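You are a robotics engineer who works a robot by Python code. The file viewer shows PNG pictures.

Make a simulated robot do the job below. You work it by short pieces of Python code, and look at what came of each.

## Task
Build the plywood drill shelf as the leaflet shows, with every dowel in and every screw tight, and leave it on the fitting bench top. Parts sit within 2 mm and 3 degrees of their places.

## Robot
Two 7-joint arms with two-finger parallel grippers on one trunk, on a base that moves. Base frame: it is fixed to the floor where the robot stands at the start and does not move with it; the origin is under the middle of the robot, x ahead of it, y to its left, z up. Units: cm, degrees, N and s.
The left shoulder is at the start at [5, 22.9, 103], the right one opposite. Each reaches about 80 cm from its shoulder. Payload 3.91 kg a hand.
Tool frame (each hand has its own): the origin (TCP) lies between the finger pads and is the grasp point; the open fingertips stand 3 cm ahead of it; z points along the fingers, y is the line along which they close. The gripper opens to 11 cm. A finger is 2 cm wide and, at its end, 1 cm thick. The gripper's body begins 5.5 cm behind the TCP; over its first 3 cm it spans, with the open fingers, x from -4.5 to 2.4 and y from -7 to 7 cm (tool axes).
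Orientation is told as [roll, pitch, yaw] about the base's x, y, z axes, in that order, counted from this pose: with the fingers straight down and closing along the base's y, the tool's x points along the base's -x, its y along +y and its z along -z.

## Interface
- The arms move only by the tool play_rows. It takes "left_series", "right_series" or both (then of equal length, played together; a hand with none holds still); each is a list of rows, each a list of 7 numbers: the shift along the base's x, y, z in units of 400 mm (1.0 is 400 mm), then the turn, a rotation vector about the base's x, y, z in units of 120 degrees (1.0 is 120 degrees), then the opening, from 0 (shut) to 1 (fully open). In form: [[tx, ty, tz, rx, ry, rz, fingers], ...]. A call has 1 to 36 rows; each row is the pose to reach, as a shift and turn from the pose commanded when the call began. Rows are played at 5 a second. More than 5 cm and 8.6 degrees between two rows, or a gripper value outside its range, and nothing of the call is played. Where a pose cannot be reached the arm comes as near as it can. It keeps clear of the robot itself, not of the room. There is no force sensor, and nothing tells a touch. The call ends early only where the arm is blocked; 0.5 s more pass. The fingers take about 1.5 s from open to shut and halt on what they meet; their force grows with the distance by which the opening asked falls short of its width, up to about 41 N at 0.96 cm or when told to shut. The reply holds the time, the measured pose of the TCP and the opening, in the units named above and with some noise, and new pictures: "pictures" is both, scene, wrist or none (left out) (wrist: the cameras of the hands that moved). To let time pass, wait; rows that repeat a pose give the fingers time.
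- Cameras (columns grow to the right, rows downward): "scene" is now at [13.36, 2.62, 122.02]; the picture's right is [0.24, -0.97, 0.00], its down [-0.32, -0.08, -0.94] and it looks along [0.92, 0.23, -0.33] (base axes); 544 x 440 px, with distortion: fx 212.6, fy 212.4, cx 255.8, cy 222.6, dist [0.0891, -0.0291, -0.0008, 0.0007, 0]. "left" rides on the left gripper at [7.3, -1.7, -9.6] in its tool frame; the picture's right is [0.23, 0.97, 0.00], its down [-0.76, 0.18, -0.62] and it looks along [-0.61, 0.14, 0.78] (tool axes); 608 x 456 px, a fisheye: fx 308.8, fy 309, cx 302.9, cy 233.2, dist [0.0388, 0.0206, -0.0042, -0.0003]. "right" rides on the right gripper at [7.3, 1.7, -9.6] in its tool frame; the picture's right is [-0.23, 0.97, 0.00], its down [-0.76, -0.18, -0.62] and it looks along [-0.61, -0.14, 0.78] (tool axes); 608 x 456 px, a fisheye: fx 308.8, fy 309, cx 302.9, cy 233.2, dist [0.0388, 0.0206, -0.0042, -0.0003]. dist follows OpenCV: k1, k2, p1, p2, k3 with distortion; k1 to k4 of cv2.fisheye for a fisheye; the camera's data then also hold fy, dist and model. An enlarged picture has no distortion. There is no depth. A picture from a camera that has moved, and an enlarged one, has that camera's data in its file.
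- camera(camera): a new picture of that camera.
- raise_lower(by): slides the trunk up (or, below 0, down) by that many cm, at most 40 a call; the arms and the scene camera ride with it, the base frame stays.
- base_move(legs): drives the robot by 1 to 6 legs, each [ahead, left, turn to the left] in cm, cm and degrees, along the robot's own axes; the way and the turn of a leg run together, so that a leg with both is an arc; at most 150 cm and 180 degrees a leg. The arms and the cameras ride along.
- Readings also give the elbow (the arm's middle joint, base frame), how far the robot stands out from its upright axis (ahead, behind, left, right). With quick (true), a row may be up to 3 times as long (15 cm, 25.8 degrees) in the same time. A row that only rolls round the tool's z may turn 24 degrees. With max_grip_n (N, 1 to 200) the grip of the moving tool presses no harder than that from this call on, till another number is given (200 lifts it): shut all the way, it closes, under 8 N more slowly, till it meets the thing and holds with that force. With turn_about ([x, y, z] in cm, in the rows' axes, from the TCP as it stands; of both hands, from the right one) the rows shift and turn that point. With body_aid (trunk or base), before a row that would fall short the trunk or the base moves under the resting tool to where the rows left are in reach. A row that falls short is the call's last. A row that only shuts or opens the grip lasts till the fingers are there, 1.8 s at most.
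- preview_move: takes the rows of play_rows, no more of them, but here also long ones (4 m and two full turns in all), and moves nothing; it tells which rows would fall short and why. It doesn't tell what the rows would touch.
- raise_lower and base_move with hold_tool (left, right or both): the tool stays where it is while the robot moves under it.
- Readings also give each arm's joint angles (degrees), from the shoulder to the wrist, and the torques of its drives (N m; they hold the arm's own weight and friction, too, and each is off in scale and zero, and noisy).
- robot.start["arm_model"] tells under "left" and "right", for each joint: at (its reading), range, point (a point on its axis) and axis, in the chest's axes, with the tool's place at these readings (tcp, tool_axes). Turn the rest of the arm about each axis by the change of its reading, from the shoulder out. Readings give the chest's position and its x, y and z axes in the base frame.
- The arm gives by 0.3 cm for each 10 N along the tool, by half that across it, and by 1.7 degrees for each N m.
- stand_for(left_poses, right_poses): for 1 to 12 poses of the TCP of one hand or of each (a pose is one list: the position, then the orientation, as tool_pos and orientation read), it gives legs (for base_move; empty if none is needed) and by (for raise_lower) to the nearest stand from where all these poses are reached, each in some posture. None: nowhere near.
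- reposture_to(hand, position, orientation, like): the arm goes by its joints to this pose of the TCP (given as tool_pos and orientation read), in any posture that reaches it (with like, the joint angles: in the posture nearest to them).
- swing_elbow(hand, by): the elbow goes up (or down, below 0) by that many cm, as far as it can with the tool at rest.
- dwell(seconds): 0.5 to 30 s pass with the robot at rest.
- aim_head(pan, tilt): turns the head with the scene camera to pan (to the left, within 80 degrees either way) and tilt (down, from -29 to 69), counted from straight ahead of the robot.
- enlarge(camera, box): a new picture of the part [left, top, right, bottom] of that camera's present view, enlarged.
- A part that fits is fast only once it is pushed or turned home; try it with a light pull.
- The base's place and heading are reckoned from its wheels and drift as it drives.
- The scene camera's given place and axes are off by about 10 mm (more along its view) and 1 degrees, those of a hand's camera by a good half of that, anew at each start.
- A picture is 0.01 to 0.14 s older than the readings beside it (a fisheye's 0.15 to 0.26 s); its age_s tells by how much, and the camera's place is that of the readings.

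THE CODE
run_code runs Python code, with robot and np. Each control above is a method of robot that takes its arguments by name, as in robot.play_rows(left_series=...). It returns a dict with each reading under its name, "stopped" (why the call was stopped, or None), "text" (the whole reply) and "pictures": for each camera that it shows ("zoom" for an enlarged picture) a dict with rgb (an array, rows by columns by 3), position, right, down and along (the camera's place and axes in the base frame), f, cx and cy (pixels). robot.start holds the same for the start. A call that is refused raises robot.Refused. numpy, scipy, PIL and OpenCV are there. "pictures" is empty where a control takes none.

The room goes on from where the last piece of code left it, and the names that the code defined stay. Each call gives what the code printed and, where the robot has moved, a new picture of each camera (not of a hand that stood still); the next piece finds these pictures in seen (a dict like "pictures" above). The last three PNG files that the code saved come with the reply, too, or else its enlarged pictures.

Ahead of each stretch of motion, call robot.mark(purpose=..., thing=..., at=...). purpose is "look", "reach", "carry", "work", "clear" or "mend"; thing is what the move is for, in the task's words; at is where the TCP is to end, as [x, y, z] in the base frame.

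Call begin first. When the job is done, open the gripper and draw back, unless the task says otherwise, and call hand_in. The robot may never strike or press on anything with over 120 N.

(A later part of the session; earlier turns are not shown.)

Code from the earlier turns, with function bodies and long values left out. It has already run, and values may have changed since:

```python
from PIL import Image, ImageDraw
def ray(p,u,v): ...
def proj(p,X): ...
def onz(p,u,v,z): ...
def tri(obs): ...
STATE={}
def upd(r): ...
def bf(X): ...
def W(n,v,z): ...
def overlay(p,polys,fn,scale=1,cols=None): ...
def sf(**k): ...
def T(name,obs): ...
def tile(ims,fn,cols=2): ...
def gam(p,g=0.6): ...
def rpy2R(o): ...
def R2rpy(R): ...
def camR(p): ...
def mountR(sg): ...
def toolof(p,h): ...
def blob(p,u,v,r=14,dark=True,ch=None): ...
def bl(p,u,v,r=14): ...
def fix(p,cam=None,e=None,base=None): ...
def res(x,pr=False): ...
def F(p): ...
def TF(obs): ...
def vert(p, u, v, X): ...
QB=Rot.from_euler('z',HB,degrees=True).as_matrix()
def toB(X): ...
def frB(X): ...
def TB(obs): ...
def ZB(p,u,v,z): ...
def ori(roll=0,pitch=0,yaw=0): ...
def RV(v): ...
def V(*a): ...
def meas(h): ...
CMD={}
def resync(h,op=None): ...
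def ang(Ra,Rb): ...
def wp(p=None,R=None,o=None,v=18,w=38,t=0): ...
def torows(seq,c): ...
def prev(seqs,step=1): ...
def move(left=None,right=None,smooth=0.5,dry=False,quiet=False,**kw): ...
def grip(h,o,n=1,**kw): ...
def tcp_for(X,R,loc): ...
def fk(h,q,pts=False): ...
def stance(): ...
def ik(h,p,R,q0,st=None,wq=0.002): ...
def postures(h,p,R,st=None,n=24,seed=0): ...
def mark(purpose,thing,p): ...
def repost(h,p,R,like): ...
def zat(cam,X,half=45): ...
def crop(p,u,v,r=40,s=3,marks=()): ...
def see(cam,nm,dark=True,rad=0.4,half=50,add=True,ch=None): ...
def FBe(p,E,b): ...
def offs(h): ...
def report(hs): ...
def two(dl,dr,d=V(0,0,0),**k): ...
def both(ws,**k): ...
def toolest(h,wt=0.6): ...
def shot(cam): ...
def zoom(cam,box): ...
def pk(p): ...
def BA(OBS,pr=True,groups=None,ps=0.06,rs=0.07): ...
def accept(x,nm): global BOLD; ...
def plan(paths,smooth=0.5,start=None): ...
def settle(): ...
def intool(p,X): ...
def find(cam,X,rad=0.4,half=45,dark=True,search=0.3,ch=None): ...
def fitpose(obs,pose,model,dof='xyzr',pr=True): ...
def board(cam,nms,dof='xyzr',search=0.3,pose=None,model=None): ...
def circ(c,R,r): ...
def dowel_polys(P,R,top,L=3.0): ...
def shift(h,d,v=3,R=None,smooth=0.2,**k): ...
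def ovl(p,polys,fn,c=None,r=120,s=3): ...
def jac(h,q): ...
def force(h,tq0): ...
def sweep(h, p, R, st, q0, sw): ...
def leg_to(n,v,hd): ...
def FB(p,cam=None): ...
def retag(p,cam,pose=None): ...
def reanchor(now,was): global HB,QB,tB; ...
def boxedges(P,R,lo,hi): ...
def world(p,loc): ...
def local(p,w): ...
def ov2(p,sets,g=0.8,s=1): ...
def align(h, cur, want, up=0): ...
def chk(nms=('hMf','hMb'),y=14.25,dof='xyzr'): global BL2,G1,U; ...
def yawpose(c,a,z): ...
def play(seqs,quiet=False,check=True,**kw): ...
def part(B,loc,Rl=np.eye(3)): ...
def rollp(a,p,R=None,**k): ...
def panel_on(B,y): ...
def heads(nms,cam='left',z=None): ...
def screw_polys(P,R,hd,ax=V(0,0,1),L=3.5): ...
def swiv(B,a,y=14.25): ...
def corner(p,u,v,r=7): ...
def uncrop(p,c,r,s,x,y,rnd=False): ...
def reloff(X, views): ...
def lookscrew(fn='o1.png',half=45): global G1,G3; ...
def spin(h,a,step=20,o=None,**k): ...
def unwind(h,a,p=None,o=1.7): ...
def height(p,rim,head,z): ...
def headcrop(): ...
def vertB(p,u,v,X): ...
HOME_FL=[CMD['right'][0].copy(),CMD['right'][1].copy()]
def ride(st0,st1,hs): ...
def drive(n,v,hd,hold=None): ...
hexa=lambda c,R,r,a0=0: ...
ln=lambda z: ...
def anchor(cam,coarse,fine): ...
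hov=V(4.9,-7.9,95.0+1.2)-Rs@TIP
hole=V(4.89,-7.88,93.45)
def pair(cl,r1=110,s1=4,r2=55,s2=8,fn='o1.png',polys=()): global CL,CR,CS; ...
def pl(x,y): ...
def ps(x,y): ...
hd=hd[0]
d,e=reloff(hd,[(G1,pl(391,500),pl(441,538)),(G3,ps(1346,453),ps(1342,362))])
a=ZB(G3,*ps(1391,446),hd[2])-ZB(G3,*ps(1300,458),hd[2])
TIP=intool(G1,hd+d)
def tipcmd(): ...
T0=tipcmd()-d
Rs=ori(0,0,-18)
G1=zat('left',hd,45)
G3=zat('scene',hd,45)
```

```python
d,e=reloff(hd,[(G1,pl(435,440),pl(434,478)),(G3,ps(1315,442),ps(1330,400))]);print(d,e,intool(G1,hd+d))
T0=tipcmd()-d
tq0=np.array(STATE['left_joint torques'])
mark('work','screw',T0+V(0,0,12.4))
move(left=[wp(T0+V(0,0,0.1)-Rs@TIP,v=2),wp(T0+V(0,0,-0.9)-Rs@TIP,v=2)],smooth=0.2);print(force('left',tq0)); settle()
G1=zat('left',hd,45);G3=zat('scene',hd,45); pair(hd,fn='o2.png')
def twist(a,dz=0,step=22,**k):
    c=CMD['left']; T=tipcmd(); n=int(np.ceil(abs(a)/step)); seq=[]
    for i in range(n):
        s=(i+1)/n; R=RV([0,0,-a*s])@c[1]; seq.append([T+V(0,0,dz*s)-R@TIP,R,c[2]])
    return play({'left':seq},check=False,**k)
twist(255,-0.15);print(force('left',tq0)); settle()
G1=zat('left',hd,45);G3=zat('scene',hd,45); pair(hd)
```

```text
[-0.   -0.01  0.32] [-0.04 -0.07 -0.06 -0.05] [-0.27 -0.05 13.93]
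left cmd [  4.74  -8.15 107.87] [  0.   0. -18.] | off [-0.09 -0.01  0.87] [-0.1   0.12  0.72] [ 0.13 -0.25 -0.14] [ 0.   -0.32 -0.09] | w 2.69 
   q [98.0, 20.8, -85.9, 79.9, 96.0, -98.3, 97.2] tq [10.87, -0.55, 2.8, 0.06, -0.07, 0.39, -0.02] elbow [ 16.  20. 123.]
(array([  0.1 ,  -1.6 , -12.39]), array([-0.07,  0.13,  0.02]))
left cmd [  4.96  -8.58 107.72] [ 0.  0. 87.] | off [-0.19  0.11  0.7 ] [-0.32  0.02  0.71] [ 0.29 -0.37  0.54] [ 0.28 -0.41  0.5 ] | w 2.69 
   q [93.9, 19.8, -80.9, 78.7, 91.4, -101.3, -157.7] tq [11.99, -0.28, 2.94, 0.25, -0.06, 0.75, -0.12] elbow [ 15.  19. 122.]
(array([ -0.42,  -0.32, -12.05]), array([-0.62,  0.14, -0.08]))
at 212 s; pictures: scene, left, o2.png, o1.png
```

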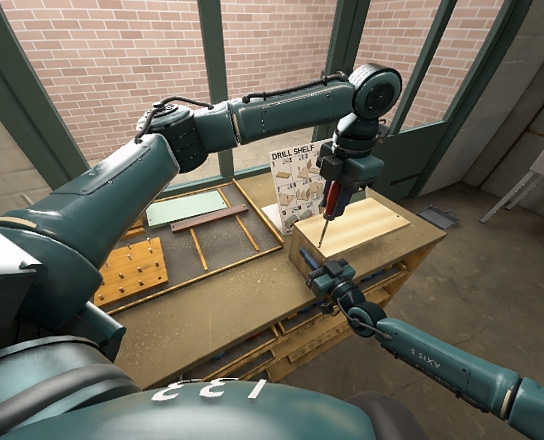

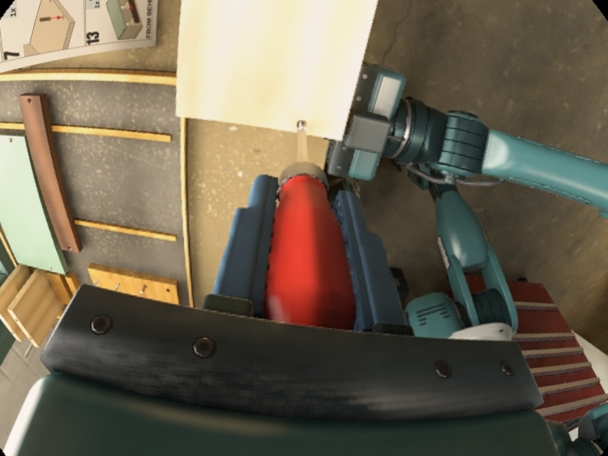

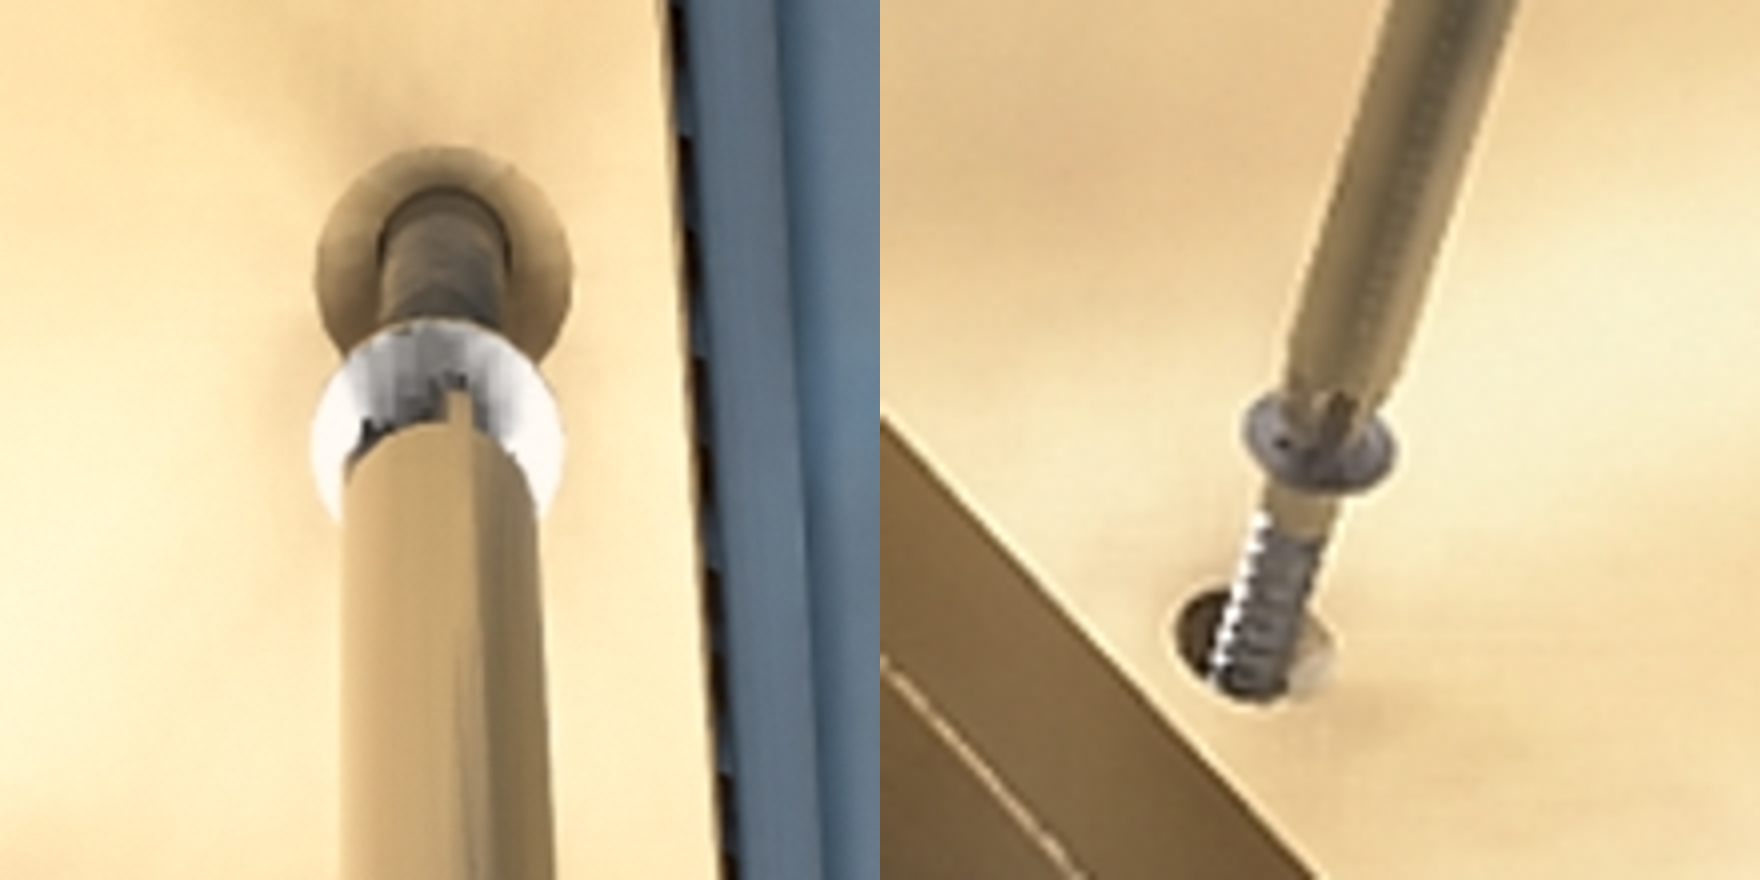

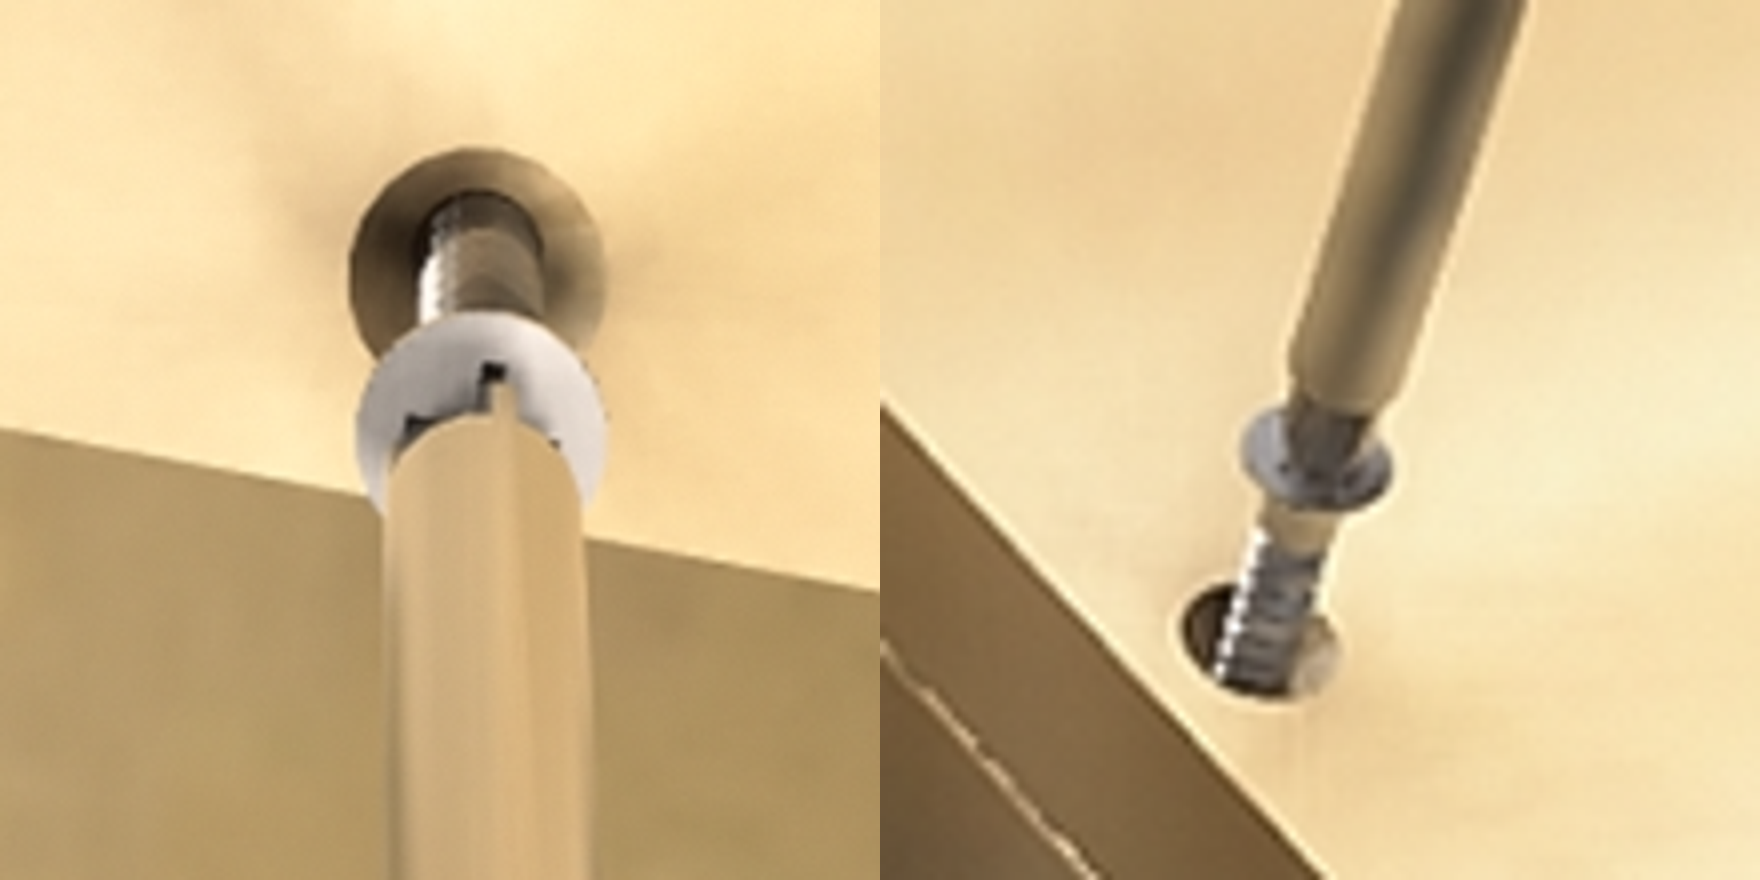

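```python
twist(-45);print(force('left',tq0)); settle()
G1=zat('left',hd,45);G3=zat('scene',hd,45); pair(hd)
```

```text
left cmd [  5.19  -8.54 107.72] [  0.   0. 132.] | off [-0.13  0.12  0.77] [-0.12  0.07  0.8 ] [ 0.2  -0.13 -0.22] [ 0.35 -0.09 -0.3 ] | w 2.69 
   q [94.5, 20.2, -81.9, 78.4, 92.4, -100.5, -114.0] tq [10.06, -1.37, 2.07, 0.22, -0.15, 0.52, 0.0] elbow [ 16.  19. 122.]
(array([ -1.4 ,  -2.16, -14.76]), array([-0.11, -0.17,  0.04]))
at 213 s; pictures: scene, right, left, o1.png
```

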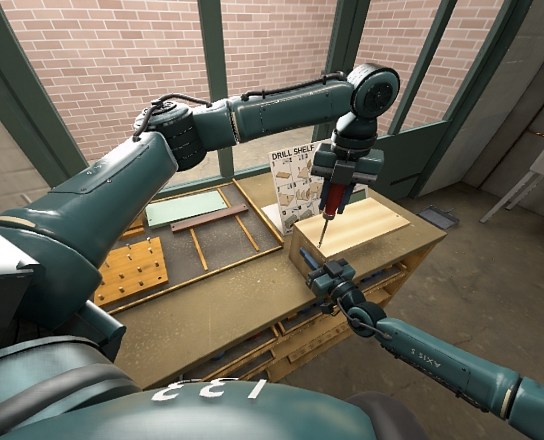

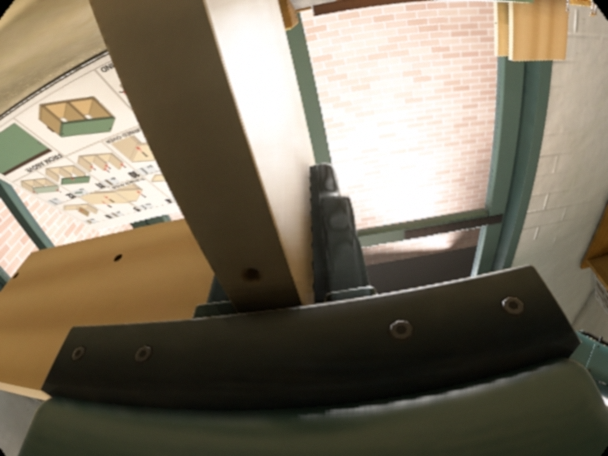

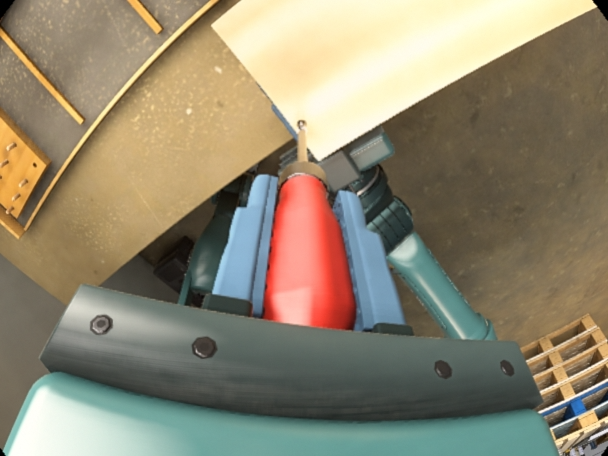

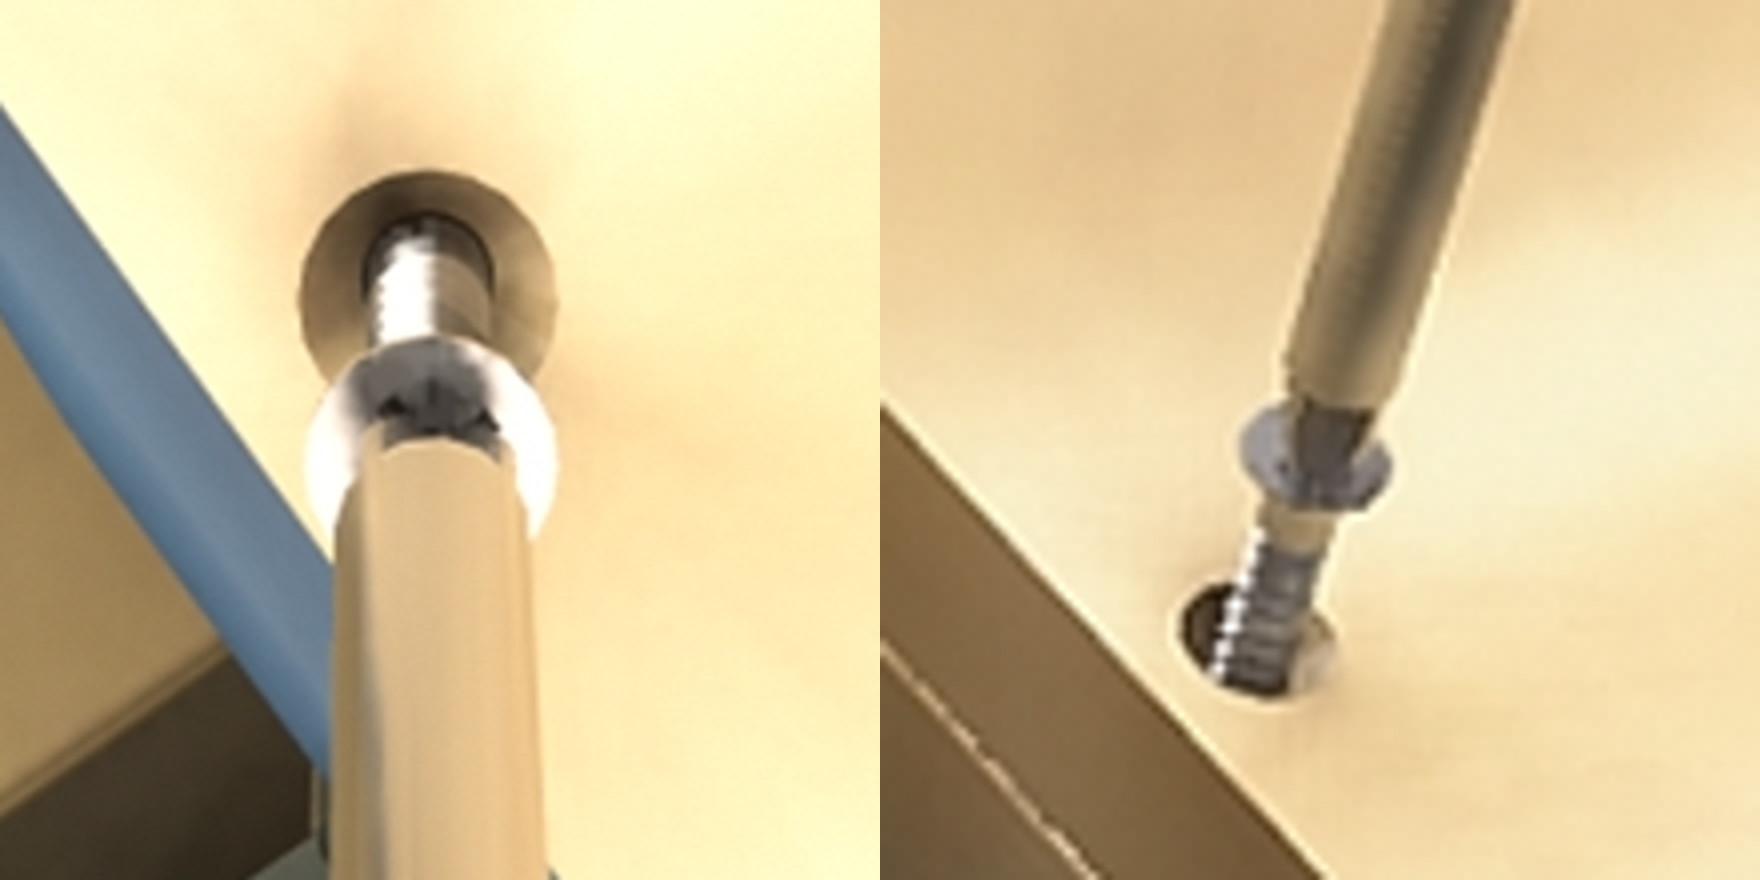

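```python
def cycle(fwd=315,feed=0.22,back=None,step=23,quiet=False):
    c=CMD['left']; T=tipcmd(); q7=STATE['left_joint angles'][6]
    back=158-q7 if back is None else back
    nb=int(np.ceil(back/step)) if back>3 else 0; back=back if nb else 0; nf=int(np.ceil(fwd/step))
    seq=[(back*(i+1)/nb,0) for i in range(nb)]+[(back-fwd*(i+1)/nf,-feed*(i+1)/nf) for i in range(nf)]
    rows=[]
    for a,dz in seq:
        R=RV([0,0,a])@c[1]; p=T+V(0,0,dz)-R@TIP
        rows.append([float(x) for x in list(QB@(p-c[0])/40)+[0,0,a/120,c[2]/11]])
    r=upd(robot.play_rows(left_series=rows)); CMD['left']=[p,R,c[2]]
    if r['stopped']: print('STOPPED',r['text']); raise RuntimeError
    a,b,a2,b2=offs('left')
    print('t',r['time'],'z %.2f'%(p[2]+(a[2]+a2[2])/2),'off',(a+a2)/2,'turn lag %.1f'%b[2],'q7',r['left_joint angles'][6],'tq7',r['left_joint torques'][6],'w',r['left_width'])
for i in range(4): cycle()
settle();G1=zat('left',hd-V(0,0,1),45);G3=zat('scene',hd,45); pair(hd-V(0,0,1))
```

```text
t 219.0 z 108.33 off [-0.11  0.19  0.84] turn lag 0.6 q7 -155.7 tq7 -0.18 w 2.69
t 225.1 z 108.14 off [-0.18  0.11  0.86] turn lag 0.4 q7 -157.3 tq7 -0.23 w 2.69
t 231.1 z 108.00 off [-0.01  0.12  0.94] turn lag 0.4 q7 -157.1 tq7 -0.17 w 2.69
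t 237.1 z 107.87 off [-0.12  0.22  1.04] turn lag 0.7 q7 -156.5 tq7 -0.18 w 2.69
at 238 s; pictures: scene, right, left, o1.png
```

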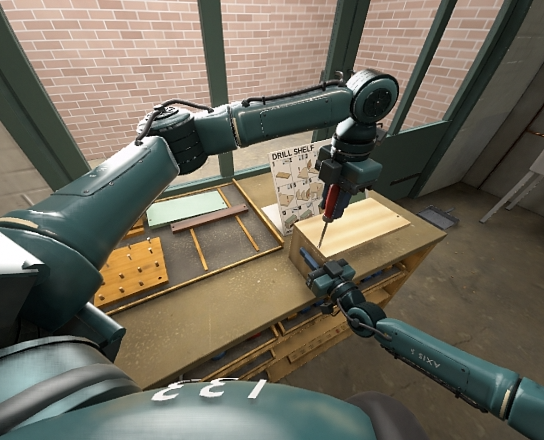

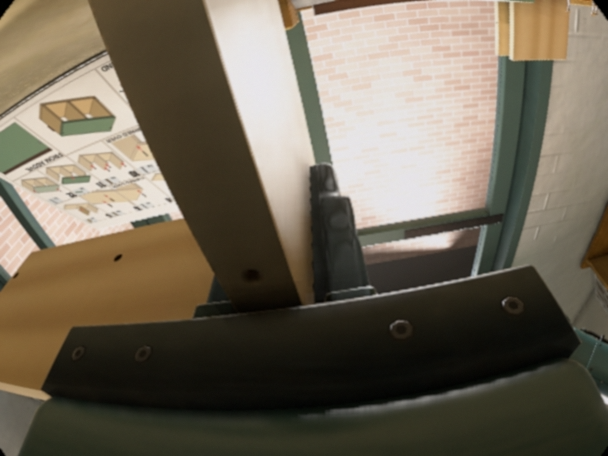

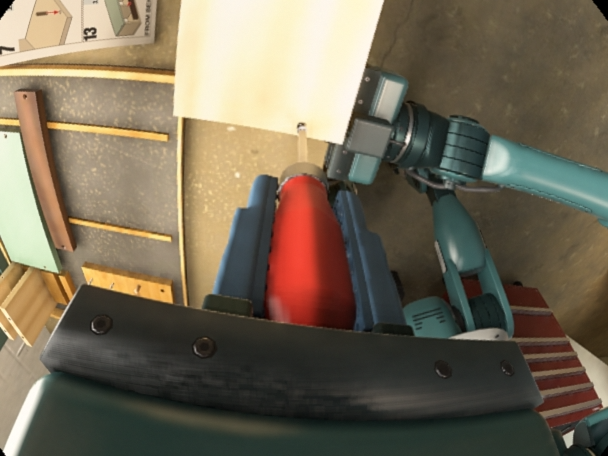

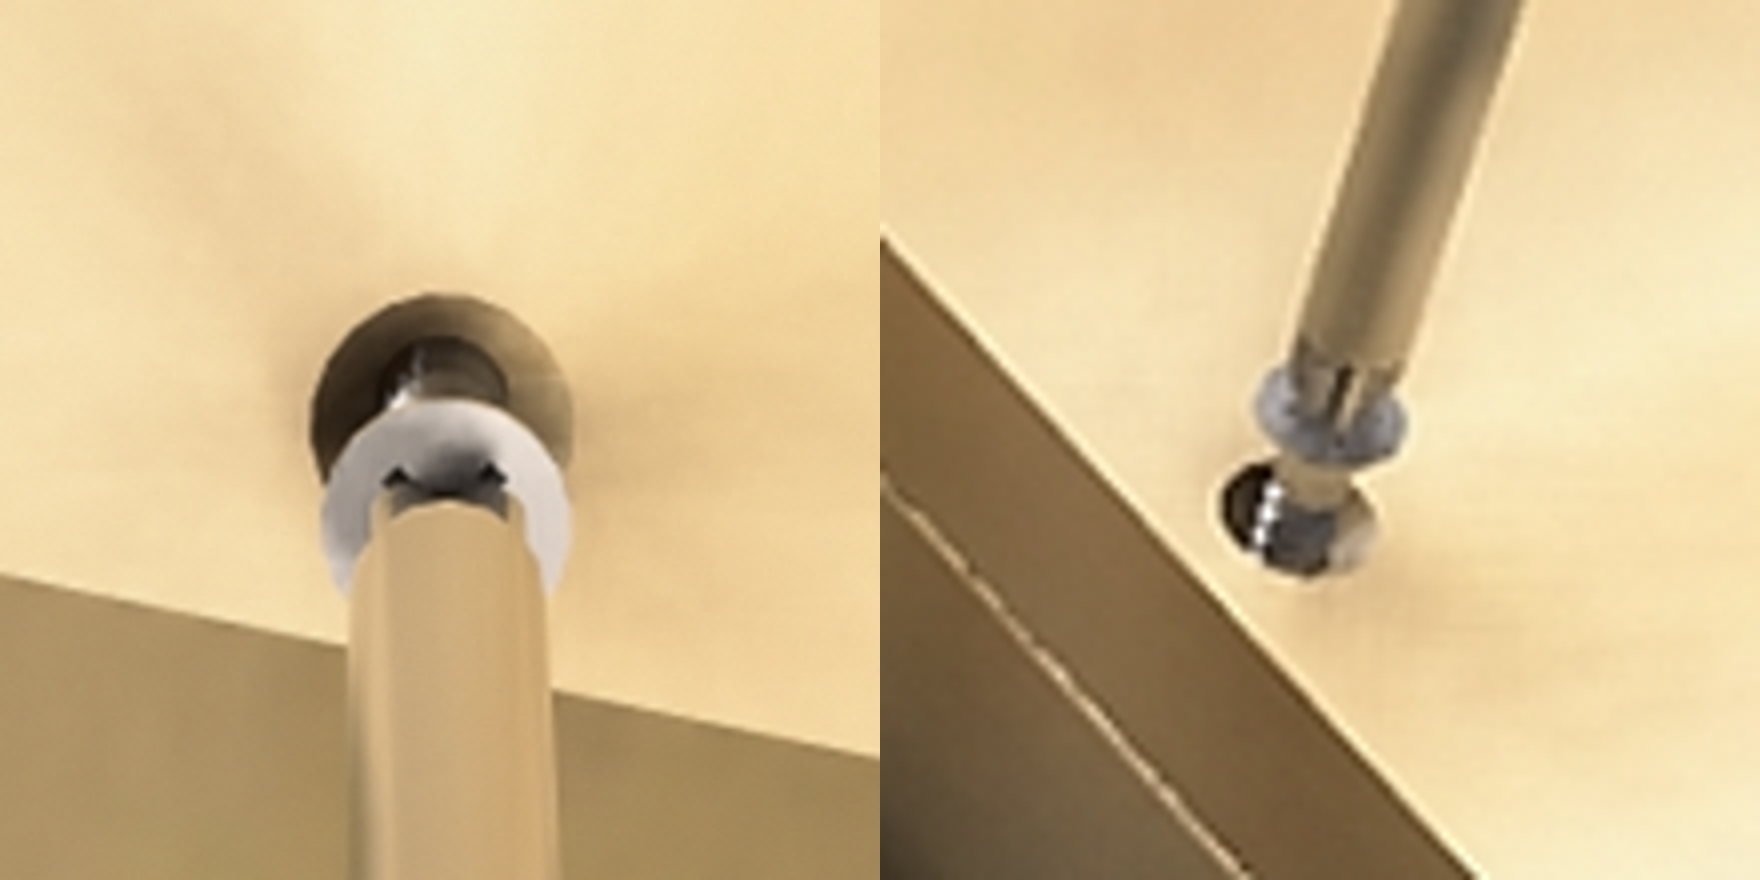

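```python
for i in range(4): cycle(feed=0.15)
settle();hp=hd-V(0,0,1.5);G1=zat('left',hp,45);G3=zat('scene',hp,45); pair(hp)
```

```text
t 243.6 z 107.69 off [-0.11  0.19  1.  ] turn lag 0.6 q7 -157.0 tq7 -0.29 w 2.69
t 249.5 z 107.62 off [-0.21  0.12  1.09] turn lag 0.7 q7 -156.9 tq7 -0.29 w 2.69
t 255.7 z 107.35 off [-0.12  0.23  0.97] turn lag 0.9 q7 -156.8 tq7 -0.27 w 2.69
t 261.7 z 107.21 off [-0.19  0.12  0.97] turn lag 0.7 q7 -157.2 tq7 -0.36 w 2.69
at 262 s; pictures: scene, right, left, o1.png
```

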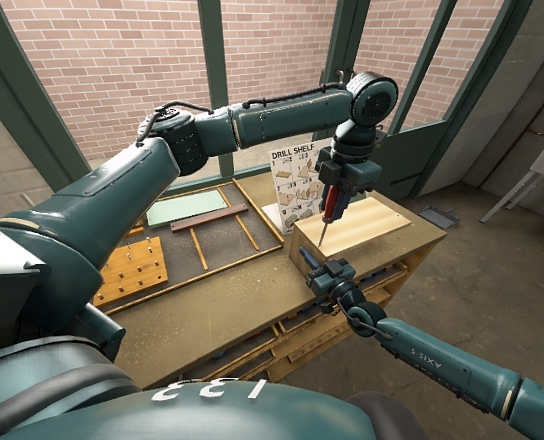

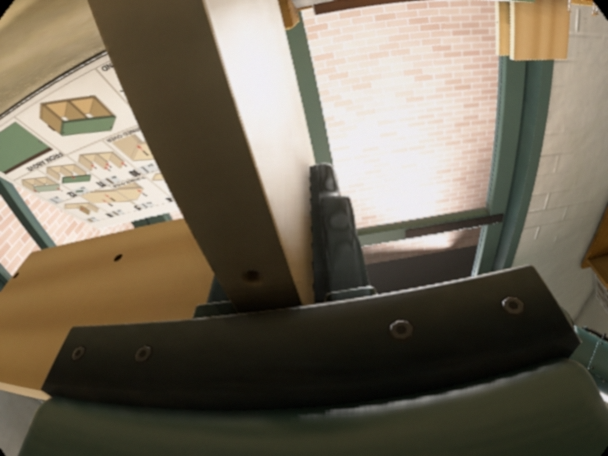

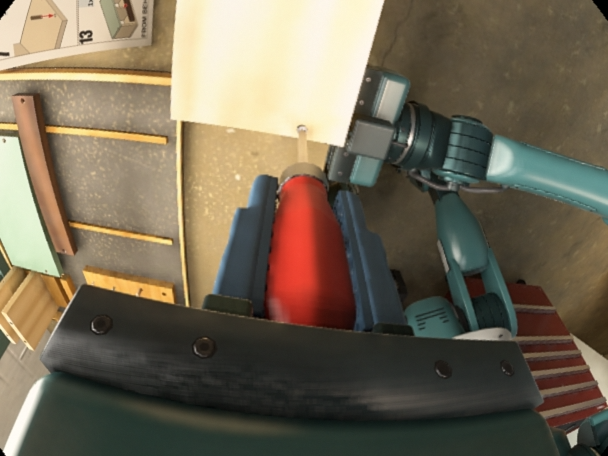

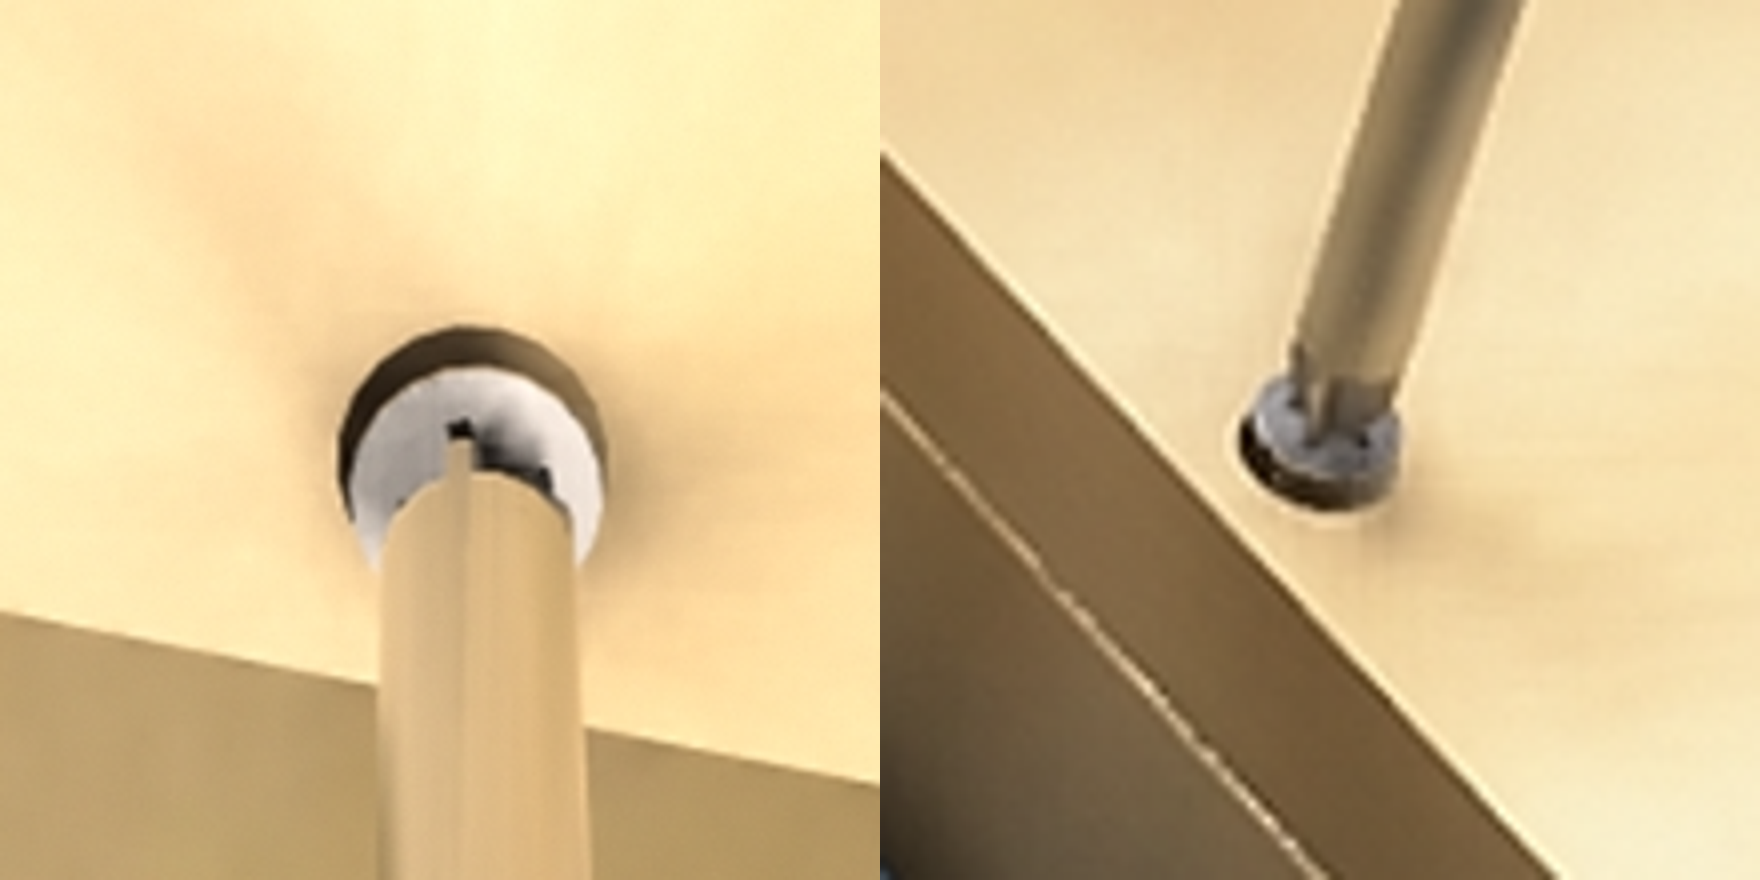

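```python
cycle(fwd=300,feed=0.3)
cycle(fwd=40,feed=0.02,step=20)
settle();G1=zat('left',hp,45);G3=zat('scene',hp,45); pair(hp)
```

```text
t 268.2 z 107.12 off [-0.14  0.14  1.19] turn lag 0.9 q7 -142.0 tq7 -0.34 w 2.69
t 272.1 z 107.13 off [-0.06  0.14  1.21] turn lag 1.0 q7 119.0 tq7 -0.41 w 2.69
at 273 s; pictures: scene, right, left, o1.png
```

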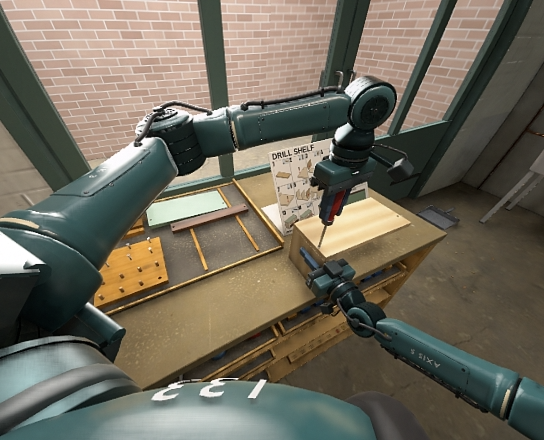

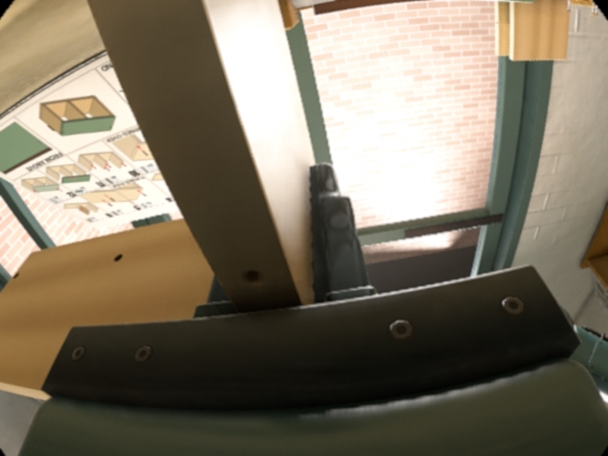

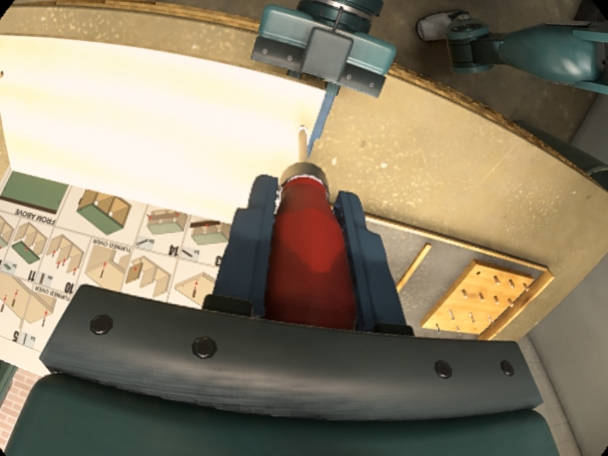

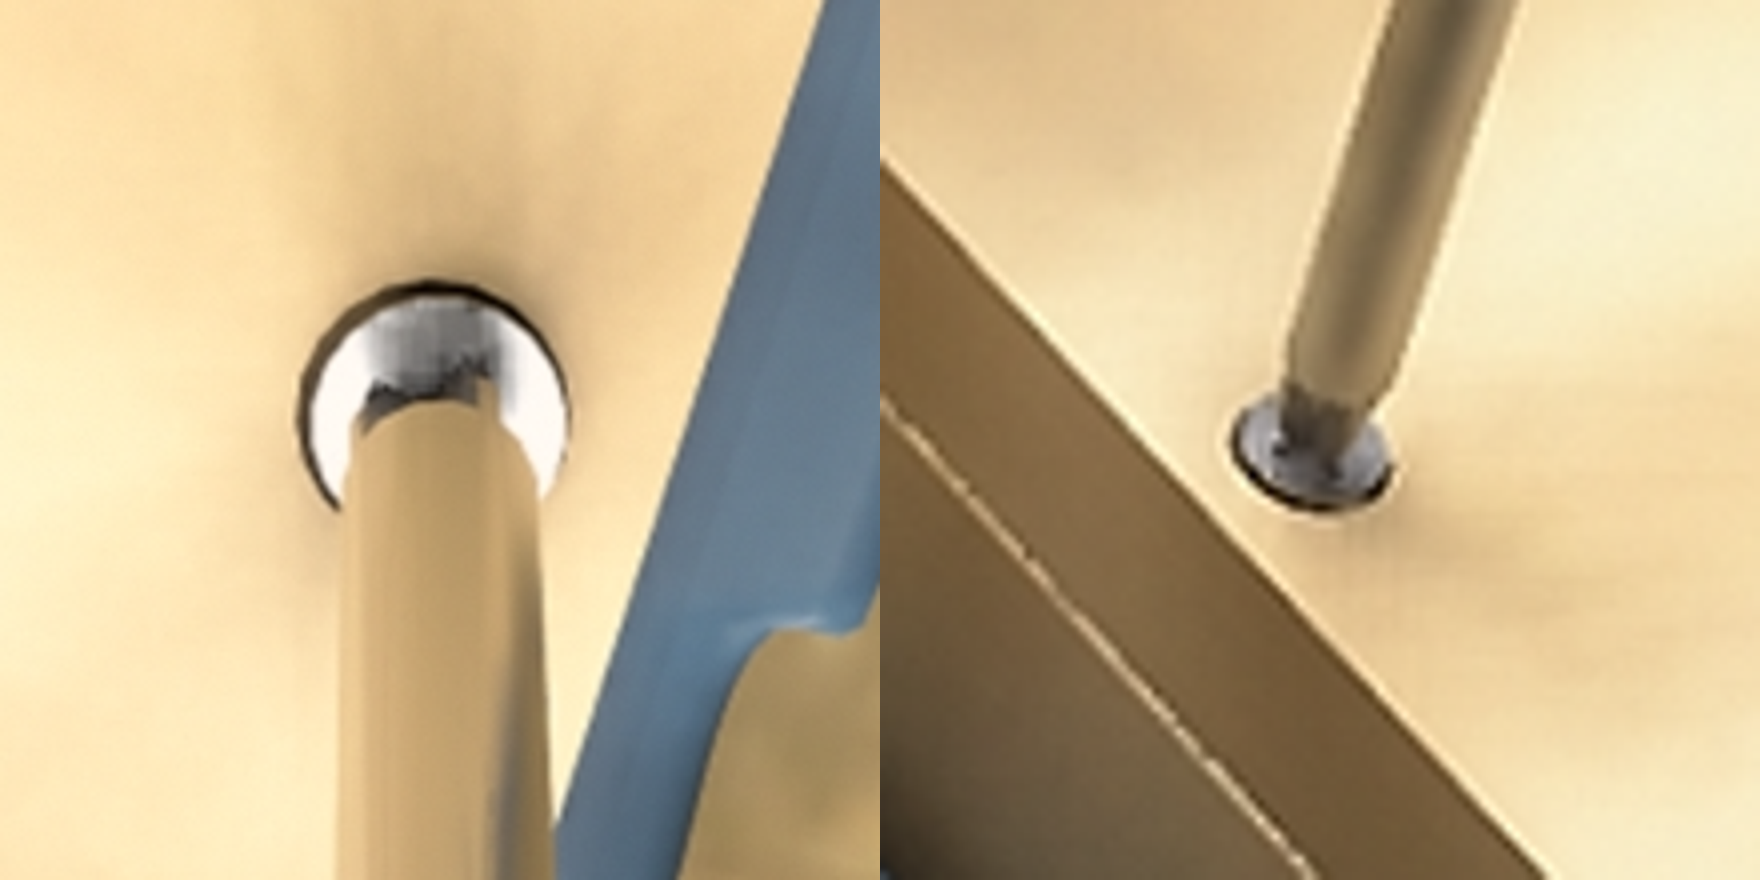

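```python
def finish(limit=0.65,stepdeg=20,nmax=12):
    for i in range(nmax):
        q7=STATE['left_joint angles'][6]
        cycle(fwd=stepdeg,feed=0.005,back=0 if q7-stepdeg>-162 else 200,step=23 if q7-stepdeg<=-162 else 10)
        if -STATE['left_joint torques'][6]>limit or STATE['left_width']>2.8: break
finish()
settle();G1=zat('left',hp,45);G3=zat('scene',hp,45); pair(hp)
```

```text
t 273.5 z 107.05 off [-0.11  0.17  1.14] turn lag 0.9 q7 99.0 tq7 -0.31 w 2.69
t 274.2 z 107.09 off [-0.12  0.04  1.18] turn lag 0.9 q7 79.1 tq7 -0.39 w 2.69
t 275.0 z 107.04 off [-0.14  0.18  1.14] turn lag 0.8 q7 59.2 tq7 -0.38 w 2.69
t 275.8 z 106.94 off [-0.11  0.07  1.04] turn lag 1.0 q7 39.1 tq7 -0.35 w 2.69
t 276.6 z 107.02 off [-0.19  0.06  1.13] turn lag 0.8 q7 18.4 tq7 -0.4 w 2.69
t 277.6 z 106.96 off [-0.24  0.17  1.07] turn lag 0.8 q7 -1.6 tq7 -0.32 w 2.69
t 278.3 z 107.02 off [-0.15  0.14  1.14] turn lag 1.0 q7 -21.5 tq7 -0.35 w 2.69
t 279.2 z 107.06 off [-0.14  0.23  1.18] turn lag 0.8 q7 -42.1 tq7 -0.44 w 2.69
t 279.9 z 106.97 off [-0.12  0.23  1.1 ] turn lag 1.0 q7 -62.0 tq7 -0.45 w 2.69
t 280.7 z 106.90 off [-0.18  0.22  1.03] turn lag 1.0 q7 -82.1 tq7 -0.28 w 2.69
t 281.6 z 106.97 off [-0.15  0.18  1.11] turn lag 0.8 q7 -102.4 tq7 -0.48 w 2.69
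t 282.3 z 107.02 off [-0.09  0.18  1.16] turn lag 1.1 q7 -121.9 tq7 -0.35 w 2.66
at 283 s; pictures: scene, right, left, o1.png
```

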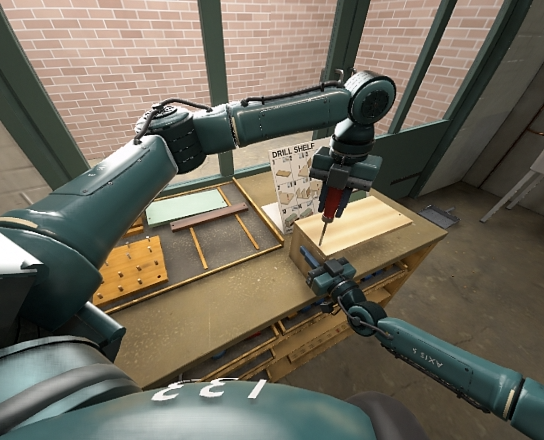

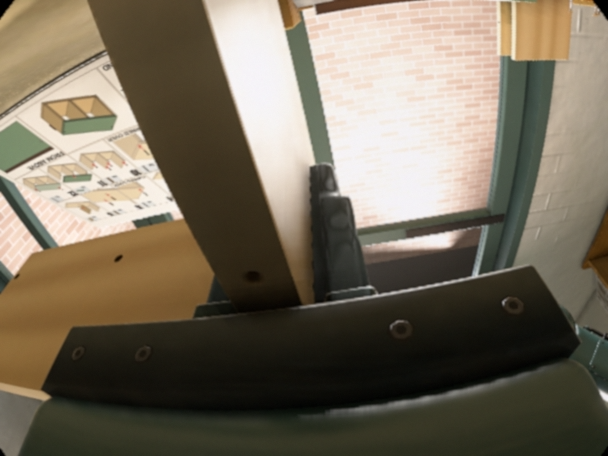

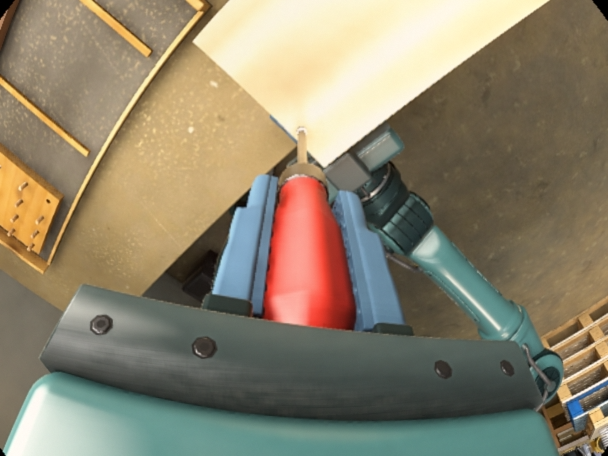

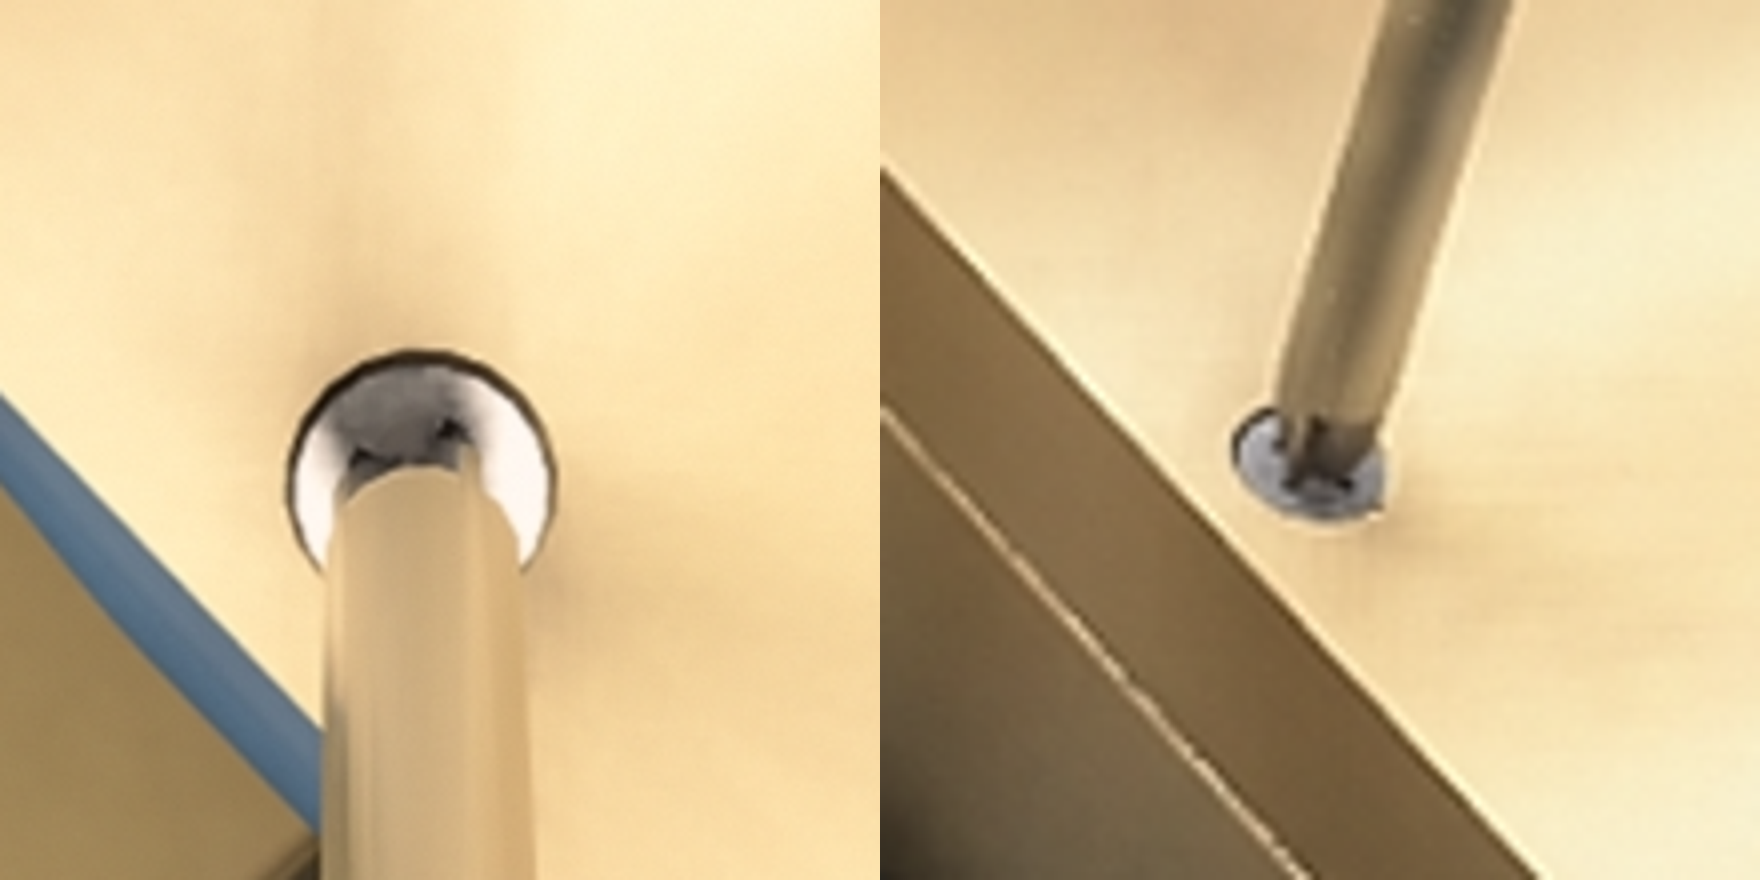

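```python
def bitcrop():
    p=zat('left',hp,45); P,R=p['tool']; u,v=proj(FB(p),P+R@(TIP-V(0,0,0.3)))[0]; return crop(p,u,v,55,5)
def handle(): return Image.fromarray(zoom('left',[250,200,370,320])['rgb']).resize((550,550))
ims=[bitcrop()];hs=[handle()]
for i in range(2):
    cycle(fwd=15,feed=0.005,back=0,step=8); settle(); ims.append(bitcrop()); hs.append(handle())
tile(ims+hs,'o1.png',3)
```

```text
t 283.7 z 107.00 off [-0.07  0.19  1.15] turn lag 1.0 q7 -136.9 tq7 -0.81 w 2.71
t 285.1 z 106.86 off [-0.1   0.02  1.02] turn lag 0.1 q7 -152.8 tq7 0.03 w 2.67
at 286 s; pictures: scene, right, left, o1.png
```

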